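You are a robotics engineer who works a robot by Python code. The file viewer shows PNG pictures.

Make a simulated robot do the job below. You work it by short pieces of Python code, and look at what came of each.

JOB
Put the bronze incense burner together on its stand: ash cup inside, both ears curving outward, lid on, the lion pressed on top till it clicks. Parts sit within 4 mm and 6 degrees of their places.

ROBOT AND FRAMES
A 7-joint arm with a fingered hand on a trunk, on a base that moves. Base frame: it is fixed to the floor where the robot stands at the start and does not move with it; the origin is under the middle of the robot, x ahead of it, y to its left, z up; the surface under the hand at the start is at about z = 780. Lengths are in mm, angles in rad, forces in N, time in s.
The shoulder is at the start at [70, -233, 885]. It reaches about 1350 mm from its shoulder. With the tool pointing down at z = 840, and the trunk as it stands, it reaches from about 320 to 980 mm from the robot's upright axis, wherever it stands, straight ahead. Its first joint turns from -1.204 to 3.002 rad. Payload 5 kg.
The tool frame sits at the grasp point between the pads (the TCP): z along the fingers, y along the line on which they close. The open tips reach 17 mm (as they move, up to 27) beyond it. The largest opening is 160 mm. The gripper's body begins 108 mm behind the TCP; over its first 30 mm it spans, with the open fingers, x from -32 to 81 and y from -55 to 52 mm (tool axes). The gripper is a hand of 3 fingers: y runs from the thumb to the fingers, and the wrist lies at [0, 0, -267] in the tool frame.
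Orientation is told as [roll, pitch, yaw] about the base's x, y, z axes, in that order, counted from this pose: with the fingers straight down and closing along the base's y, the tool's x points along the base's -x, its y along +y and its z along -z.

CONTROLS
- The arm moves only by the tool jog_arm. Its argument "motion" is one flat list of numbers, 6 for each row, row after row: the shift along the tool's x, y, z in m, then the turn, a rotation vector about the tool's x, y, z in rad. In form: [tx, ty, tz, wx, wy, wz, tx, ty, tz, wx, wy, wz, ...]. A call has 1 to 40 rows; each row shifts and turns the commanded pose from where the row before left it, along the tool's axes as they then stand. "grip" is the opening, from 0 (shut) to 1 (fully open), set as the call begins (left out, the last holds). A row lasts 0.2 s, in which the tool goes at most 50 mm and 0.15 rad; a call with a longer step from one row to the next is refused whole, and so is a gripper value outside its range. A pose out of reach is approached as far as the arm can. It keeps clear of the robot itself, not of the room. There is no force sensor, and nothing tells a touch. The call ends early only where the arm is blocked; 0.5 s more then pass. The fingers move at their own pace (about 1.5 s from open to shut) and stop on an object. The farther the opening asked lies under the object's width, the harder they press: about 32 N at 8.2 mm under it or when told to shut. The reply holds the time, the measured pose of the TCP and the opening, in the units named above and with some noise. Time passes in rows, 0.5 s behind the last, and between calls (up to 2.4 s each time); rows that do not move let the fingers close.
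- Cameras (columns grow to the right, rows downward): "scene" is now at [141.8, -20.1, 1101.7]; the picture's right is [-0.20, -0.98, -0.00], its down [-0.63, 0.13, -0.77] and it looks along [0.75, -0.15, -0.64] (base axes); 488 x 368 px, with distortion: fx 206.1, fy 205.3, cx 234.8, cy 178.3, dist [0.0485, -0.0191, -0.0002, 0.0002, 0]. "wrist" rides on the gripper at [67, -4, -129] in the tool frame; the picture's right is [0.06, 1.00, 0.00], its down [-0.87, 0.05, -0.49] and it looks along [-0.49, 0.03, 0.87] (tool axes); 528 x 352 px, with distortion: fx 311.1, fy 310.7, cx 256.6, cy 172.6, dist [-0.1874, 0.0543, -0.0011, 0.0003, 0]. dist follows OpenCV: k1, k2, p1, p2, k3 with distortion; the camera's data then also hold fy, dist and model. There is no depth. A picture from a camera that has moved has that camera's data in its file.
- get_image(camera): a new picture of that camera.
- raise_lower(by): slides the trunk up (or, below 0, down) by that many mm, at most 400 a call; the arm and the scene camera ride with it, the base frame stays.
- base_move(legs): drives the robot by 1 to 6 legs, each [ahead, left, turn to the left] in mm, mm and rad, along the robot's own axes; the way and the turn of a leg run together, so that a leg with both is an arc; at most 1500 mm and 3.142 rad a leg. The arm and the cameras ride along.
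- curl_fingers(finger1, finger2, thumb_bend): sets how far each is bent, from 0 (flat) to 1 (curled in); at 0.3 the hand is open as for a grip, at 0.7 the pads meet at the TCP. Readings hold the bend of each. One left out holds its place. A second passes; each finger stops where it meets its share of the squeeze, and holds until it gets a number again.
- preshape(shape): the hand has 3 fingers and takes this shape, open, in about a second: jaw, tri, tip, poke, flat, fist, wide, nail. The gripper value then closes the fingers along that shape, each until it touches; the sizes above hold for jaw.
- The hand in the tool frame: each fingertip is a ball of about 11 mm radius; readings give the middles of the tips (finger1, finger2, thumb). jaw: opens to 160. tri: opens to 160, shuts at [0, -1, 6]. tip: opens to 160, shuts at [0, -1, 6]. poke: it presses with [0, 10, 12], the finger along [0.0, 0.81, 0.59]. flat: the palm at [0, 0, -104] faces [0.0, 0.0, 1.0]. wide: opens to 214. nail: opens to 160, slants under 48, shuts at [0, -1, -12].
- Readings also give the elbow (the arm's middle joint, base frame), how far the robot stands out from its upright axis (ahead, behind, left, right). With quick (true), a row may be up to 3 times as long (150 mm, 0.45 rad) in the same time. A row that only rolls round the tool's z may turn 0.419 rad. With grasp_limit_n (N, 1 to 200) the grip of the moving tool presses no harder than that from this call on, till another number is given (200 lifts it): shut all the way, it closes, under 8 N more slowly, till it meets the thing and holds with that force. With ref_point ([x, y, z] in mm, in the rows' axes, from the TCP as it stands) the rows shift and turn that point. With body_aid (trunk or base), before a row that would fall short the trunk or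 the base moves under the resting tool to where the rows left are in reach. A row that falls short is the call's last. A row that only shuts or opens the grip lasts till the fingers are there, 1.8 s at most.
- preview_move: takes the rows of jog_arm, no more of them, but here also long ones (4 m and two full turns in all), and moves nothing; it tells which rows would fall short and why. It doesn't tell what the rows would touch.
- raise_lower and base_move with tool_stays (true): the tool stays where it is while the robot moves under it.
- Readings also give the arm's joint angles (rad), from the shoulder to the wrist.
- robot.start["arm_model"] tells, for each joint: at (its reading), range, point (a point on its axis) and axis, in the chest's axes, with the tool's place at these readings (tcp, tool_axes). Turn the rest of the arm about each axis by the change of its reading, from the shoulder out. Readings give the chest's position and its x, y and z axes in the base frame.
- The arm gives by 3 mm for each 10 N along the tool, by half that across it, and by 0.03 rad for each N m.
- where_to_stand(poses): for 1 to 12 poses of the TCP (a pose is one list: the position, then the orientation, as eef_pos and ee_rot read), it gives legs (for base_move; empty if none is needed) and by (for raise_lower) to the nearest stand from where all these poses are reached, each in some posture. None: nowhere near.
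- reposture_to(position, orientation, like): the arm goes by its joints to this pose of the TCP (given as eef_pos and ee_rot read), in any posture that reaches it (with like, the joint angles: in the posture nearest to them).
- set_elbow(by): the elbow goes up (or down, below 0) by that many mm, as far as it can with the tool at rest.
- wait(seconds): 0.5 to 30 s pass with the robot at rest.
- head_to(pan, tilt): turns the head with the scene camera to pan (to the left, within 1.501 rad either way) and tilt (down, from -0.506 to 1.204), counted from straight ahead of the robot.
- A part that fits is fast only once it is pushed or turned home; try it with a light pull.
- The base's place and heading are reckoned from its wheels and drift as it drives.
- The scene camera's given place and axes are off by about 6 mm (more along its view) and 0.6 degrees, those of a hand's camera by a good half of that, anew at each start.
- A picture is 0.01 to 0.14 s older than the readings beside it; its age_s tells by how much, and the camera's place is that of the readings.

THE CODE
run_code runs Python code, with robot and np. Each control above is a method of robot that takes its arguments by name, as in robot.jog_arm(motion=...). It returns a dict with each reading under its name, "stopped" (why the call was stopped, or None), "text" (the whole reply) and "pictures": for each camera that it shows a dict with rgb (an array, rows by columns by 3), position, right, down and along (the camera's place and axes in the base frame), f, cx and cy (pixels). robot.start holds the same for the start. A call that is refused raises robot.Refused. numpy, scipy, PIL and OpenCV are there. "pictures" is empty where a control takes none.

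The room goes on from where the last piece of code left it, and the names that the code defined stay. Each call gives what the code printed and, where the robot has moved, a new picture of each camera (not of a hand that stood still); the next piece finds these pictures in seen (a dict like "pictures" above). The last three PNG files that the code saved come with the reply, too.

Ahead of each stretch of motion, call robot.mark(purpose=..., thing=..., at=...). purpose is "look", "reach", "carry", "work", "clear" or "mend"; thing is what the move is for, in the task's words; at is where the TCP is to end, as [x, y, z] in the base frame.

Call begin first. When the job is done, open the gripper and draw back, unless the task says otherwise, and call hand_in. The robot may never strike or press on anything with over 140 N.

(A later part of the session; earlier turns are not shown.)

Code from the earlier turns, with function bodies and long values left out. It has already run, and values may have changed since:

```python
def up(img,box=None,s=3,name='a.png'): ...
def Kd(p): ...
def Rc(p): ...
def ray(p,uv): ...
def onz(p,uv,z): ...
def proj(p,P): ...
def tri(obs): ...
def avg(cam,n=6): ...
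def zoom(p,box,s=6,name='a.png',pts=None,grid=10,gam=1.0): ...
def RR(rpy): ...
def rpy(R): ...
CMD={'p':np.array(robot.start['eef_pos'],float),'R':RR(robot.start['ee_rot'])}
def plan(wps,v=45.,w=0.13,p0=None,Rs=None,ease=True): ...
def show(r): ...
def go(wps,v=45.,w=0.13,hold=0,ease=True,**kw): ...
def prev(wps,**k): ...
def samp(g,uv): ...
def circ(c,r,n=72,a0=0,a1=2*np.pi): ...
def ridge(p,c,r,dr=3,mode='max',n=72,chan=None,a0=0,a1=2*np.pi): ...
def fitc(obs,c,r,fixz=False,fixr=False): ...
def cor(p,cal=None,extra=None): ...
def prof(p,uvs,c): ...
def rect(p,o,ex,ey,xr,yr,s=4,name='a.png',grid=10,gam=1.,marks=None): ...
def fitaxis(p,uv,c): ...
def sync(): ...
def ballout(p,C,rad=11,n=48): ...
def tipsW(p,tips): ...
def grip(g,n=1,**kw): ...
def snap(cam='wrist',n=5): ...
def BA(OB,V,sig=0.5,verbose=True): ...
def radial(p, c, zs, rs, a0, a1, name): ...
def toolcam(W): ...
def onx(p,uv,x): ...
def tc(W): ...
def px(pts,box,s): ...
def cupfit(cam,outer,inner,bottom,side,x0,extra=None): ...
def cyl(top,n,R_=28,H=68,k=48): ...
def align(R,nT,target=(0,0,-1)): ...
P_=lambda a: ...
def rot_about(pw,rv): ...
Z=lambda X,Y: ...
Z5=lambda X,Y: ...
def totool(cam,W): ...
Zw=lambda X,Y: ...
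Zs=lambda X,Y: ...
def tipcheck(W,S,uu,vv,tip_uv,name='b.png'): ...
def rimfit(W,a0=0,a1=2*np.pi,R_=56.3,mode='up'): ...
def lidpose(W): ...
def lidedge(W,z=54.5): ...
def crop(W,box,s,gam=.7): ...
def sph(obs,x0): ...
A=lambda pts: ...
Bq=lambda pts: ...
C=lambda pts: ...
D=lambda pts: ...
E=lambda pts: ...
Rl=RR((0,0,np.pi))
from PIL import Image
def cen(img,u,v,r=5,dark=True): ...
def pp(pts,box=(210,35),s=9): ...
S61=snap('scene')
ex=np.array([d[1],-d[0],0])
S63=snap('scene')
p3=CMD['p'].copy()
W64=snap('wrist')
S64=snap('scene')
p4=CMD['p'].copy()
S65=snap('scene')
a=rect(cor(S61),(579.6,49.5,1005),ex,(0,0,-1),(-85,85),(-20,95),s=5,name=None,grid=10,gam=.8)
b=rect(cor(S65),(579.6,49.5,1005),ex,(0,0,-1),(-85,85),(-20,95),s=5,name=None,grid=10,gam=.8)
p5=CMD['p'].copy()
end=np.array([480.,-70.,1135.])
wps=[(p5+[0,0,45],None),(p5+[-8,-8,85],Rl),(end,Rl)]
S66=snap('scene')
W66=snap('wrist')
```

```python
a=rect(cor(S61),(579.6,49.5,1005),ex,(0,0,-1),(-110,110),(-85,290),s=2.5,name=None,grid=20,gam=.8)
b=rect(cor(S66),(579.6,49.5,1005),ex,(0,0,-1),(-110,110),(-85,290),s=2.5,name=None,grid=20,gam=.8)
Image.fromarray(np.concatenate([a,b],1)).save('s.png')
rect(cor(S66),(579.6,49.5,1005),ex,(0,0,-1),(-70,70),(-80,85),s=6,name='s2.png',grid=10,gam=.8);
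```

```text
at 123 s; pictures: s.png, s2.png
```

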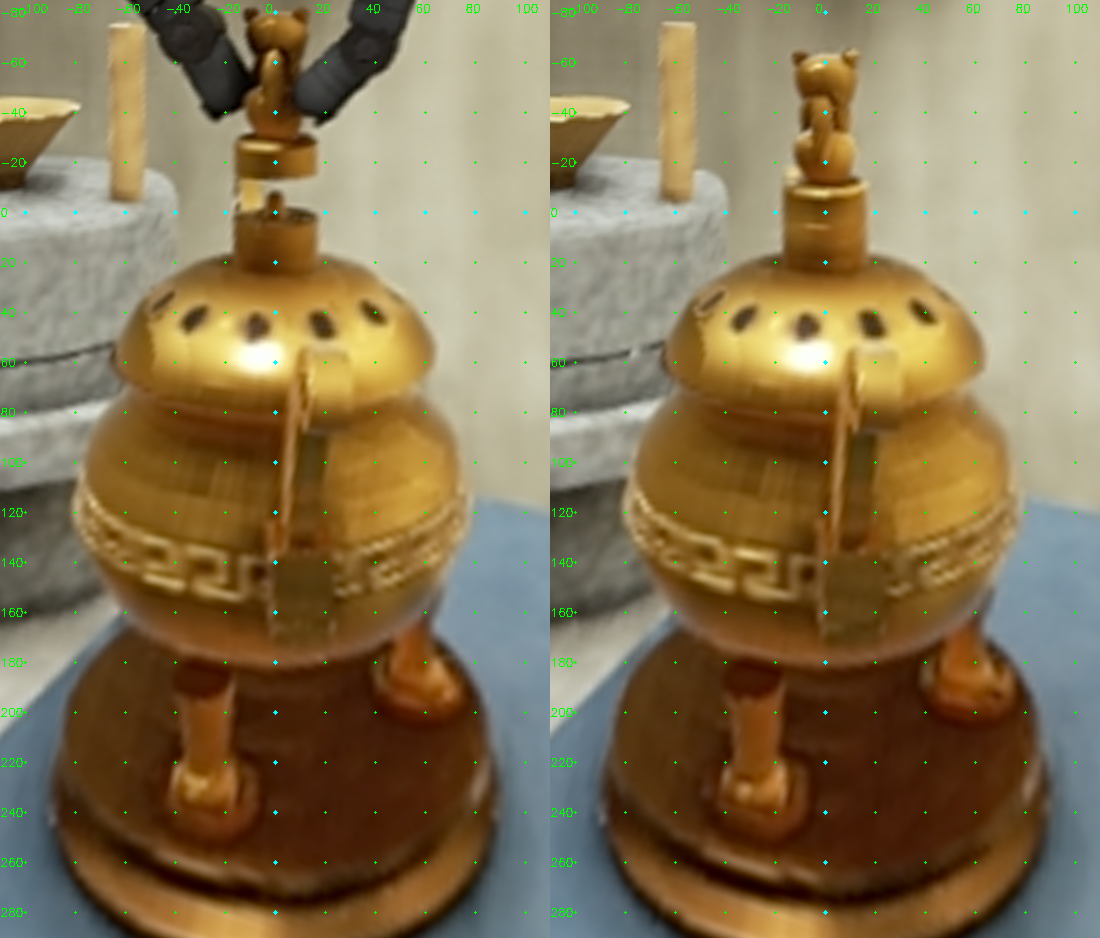

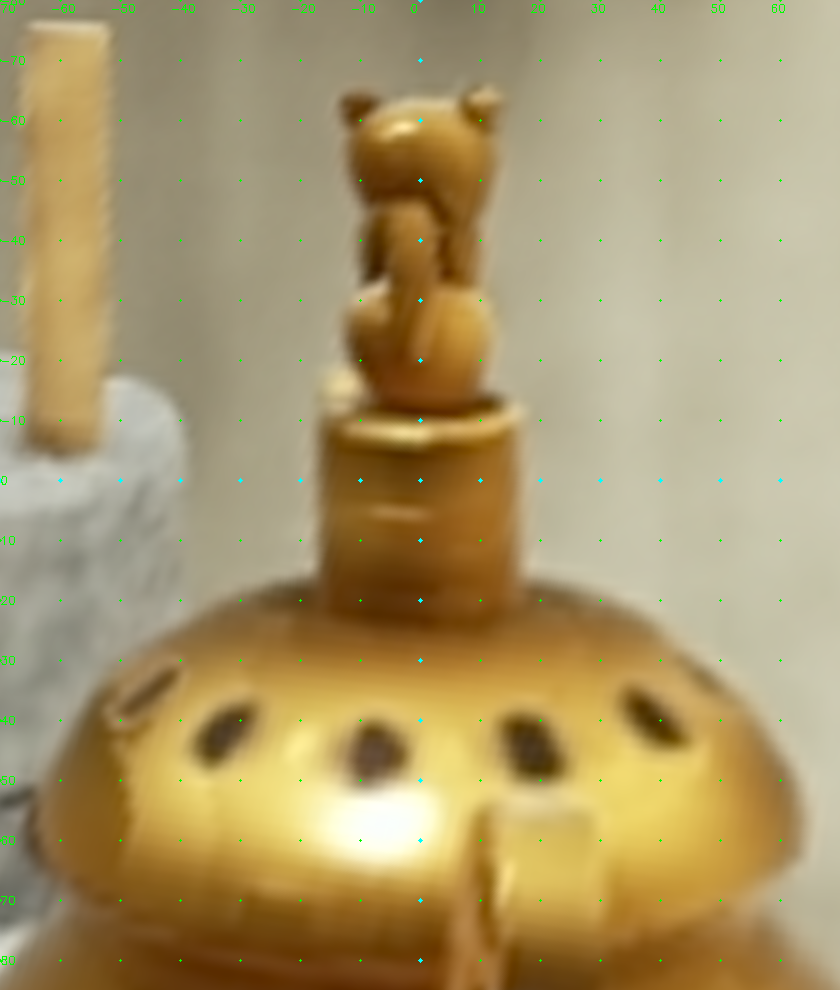

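Request:
hand_in()

```text
Handed in.
```

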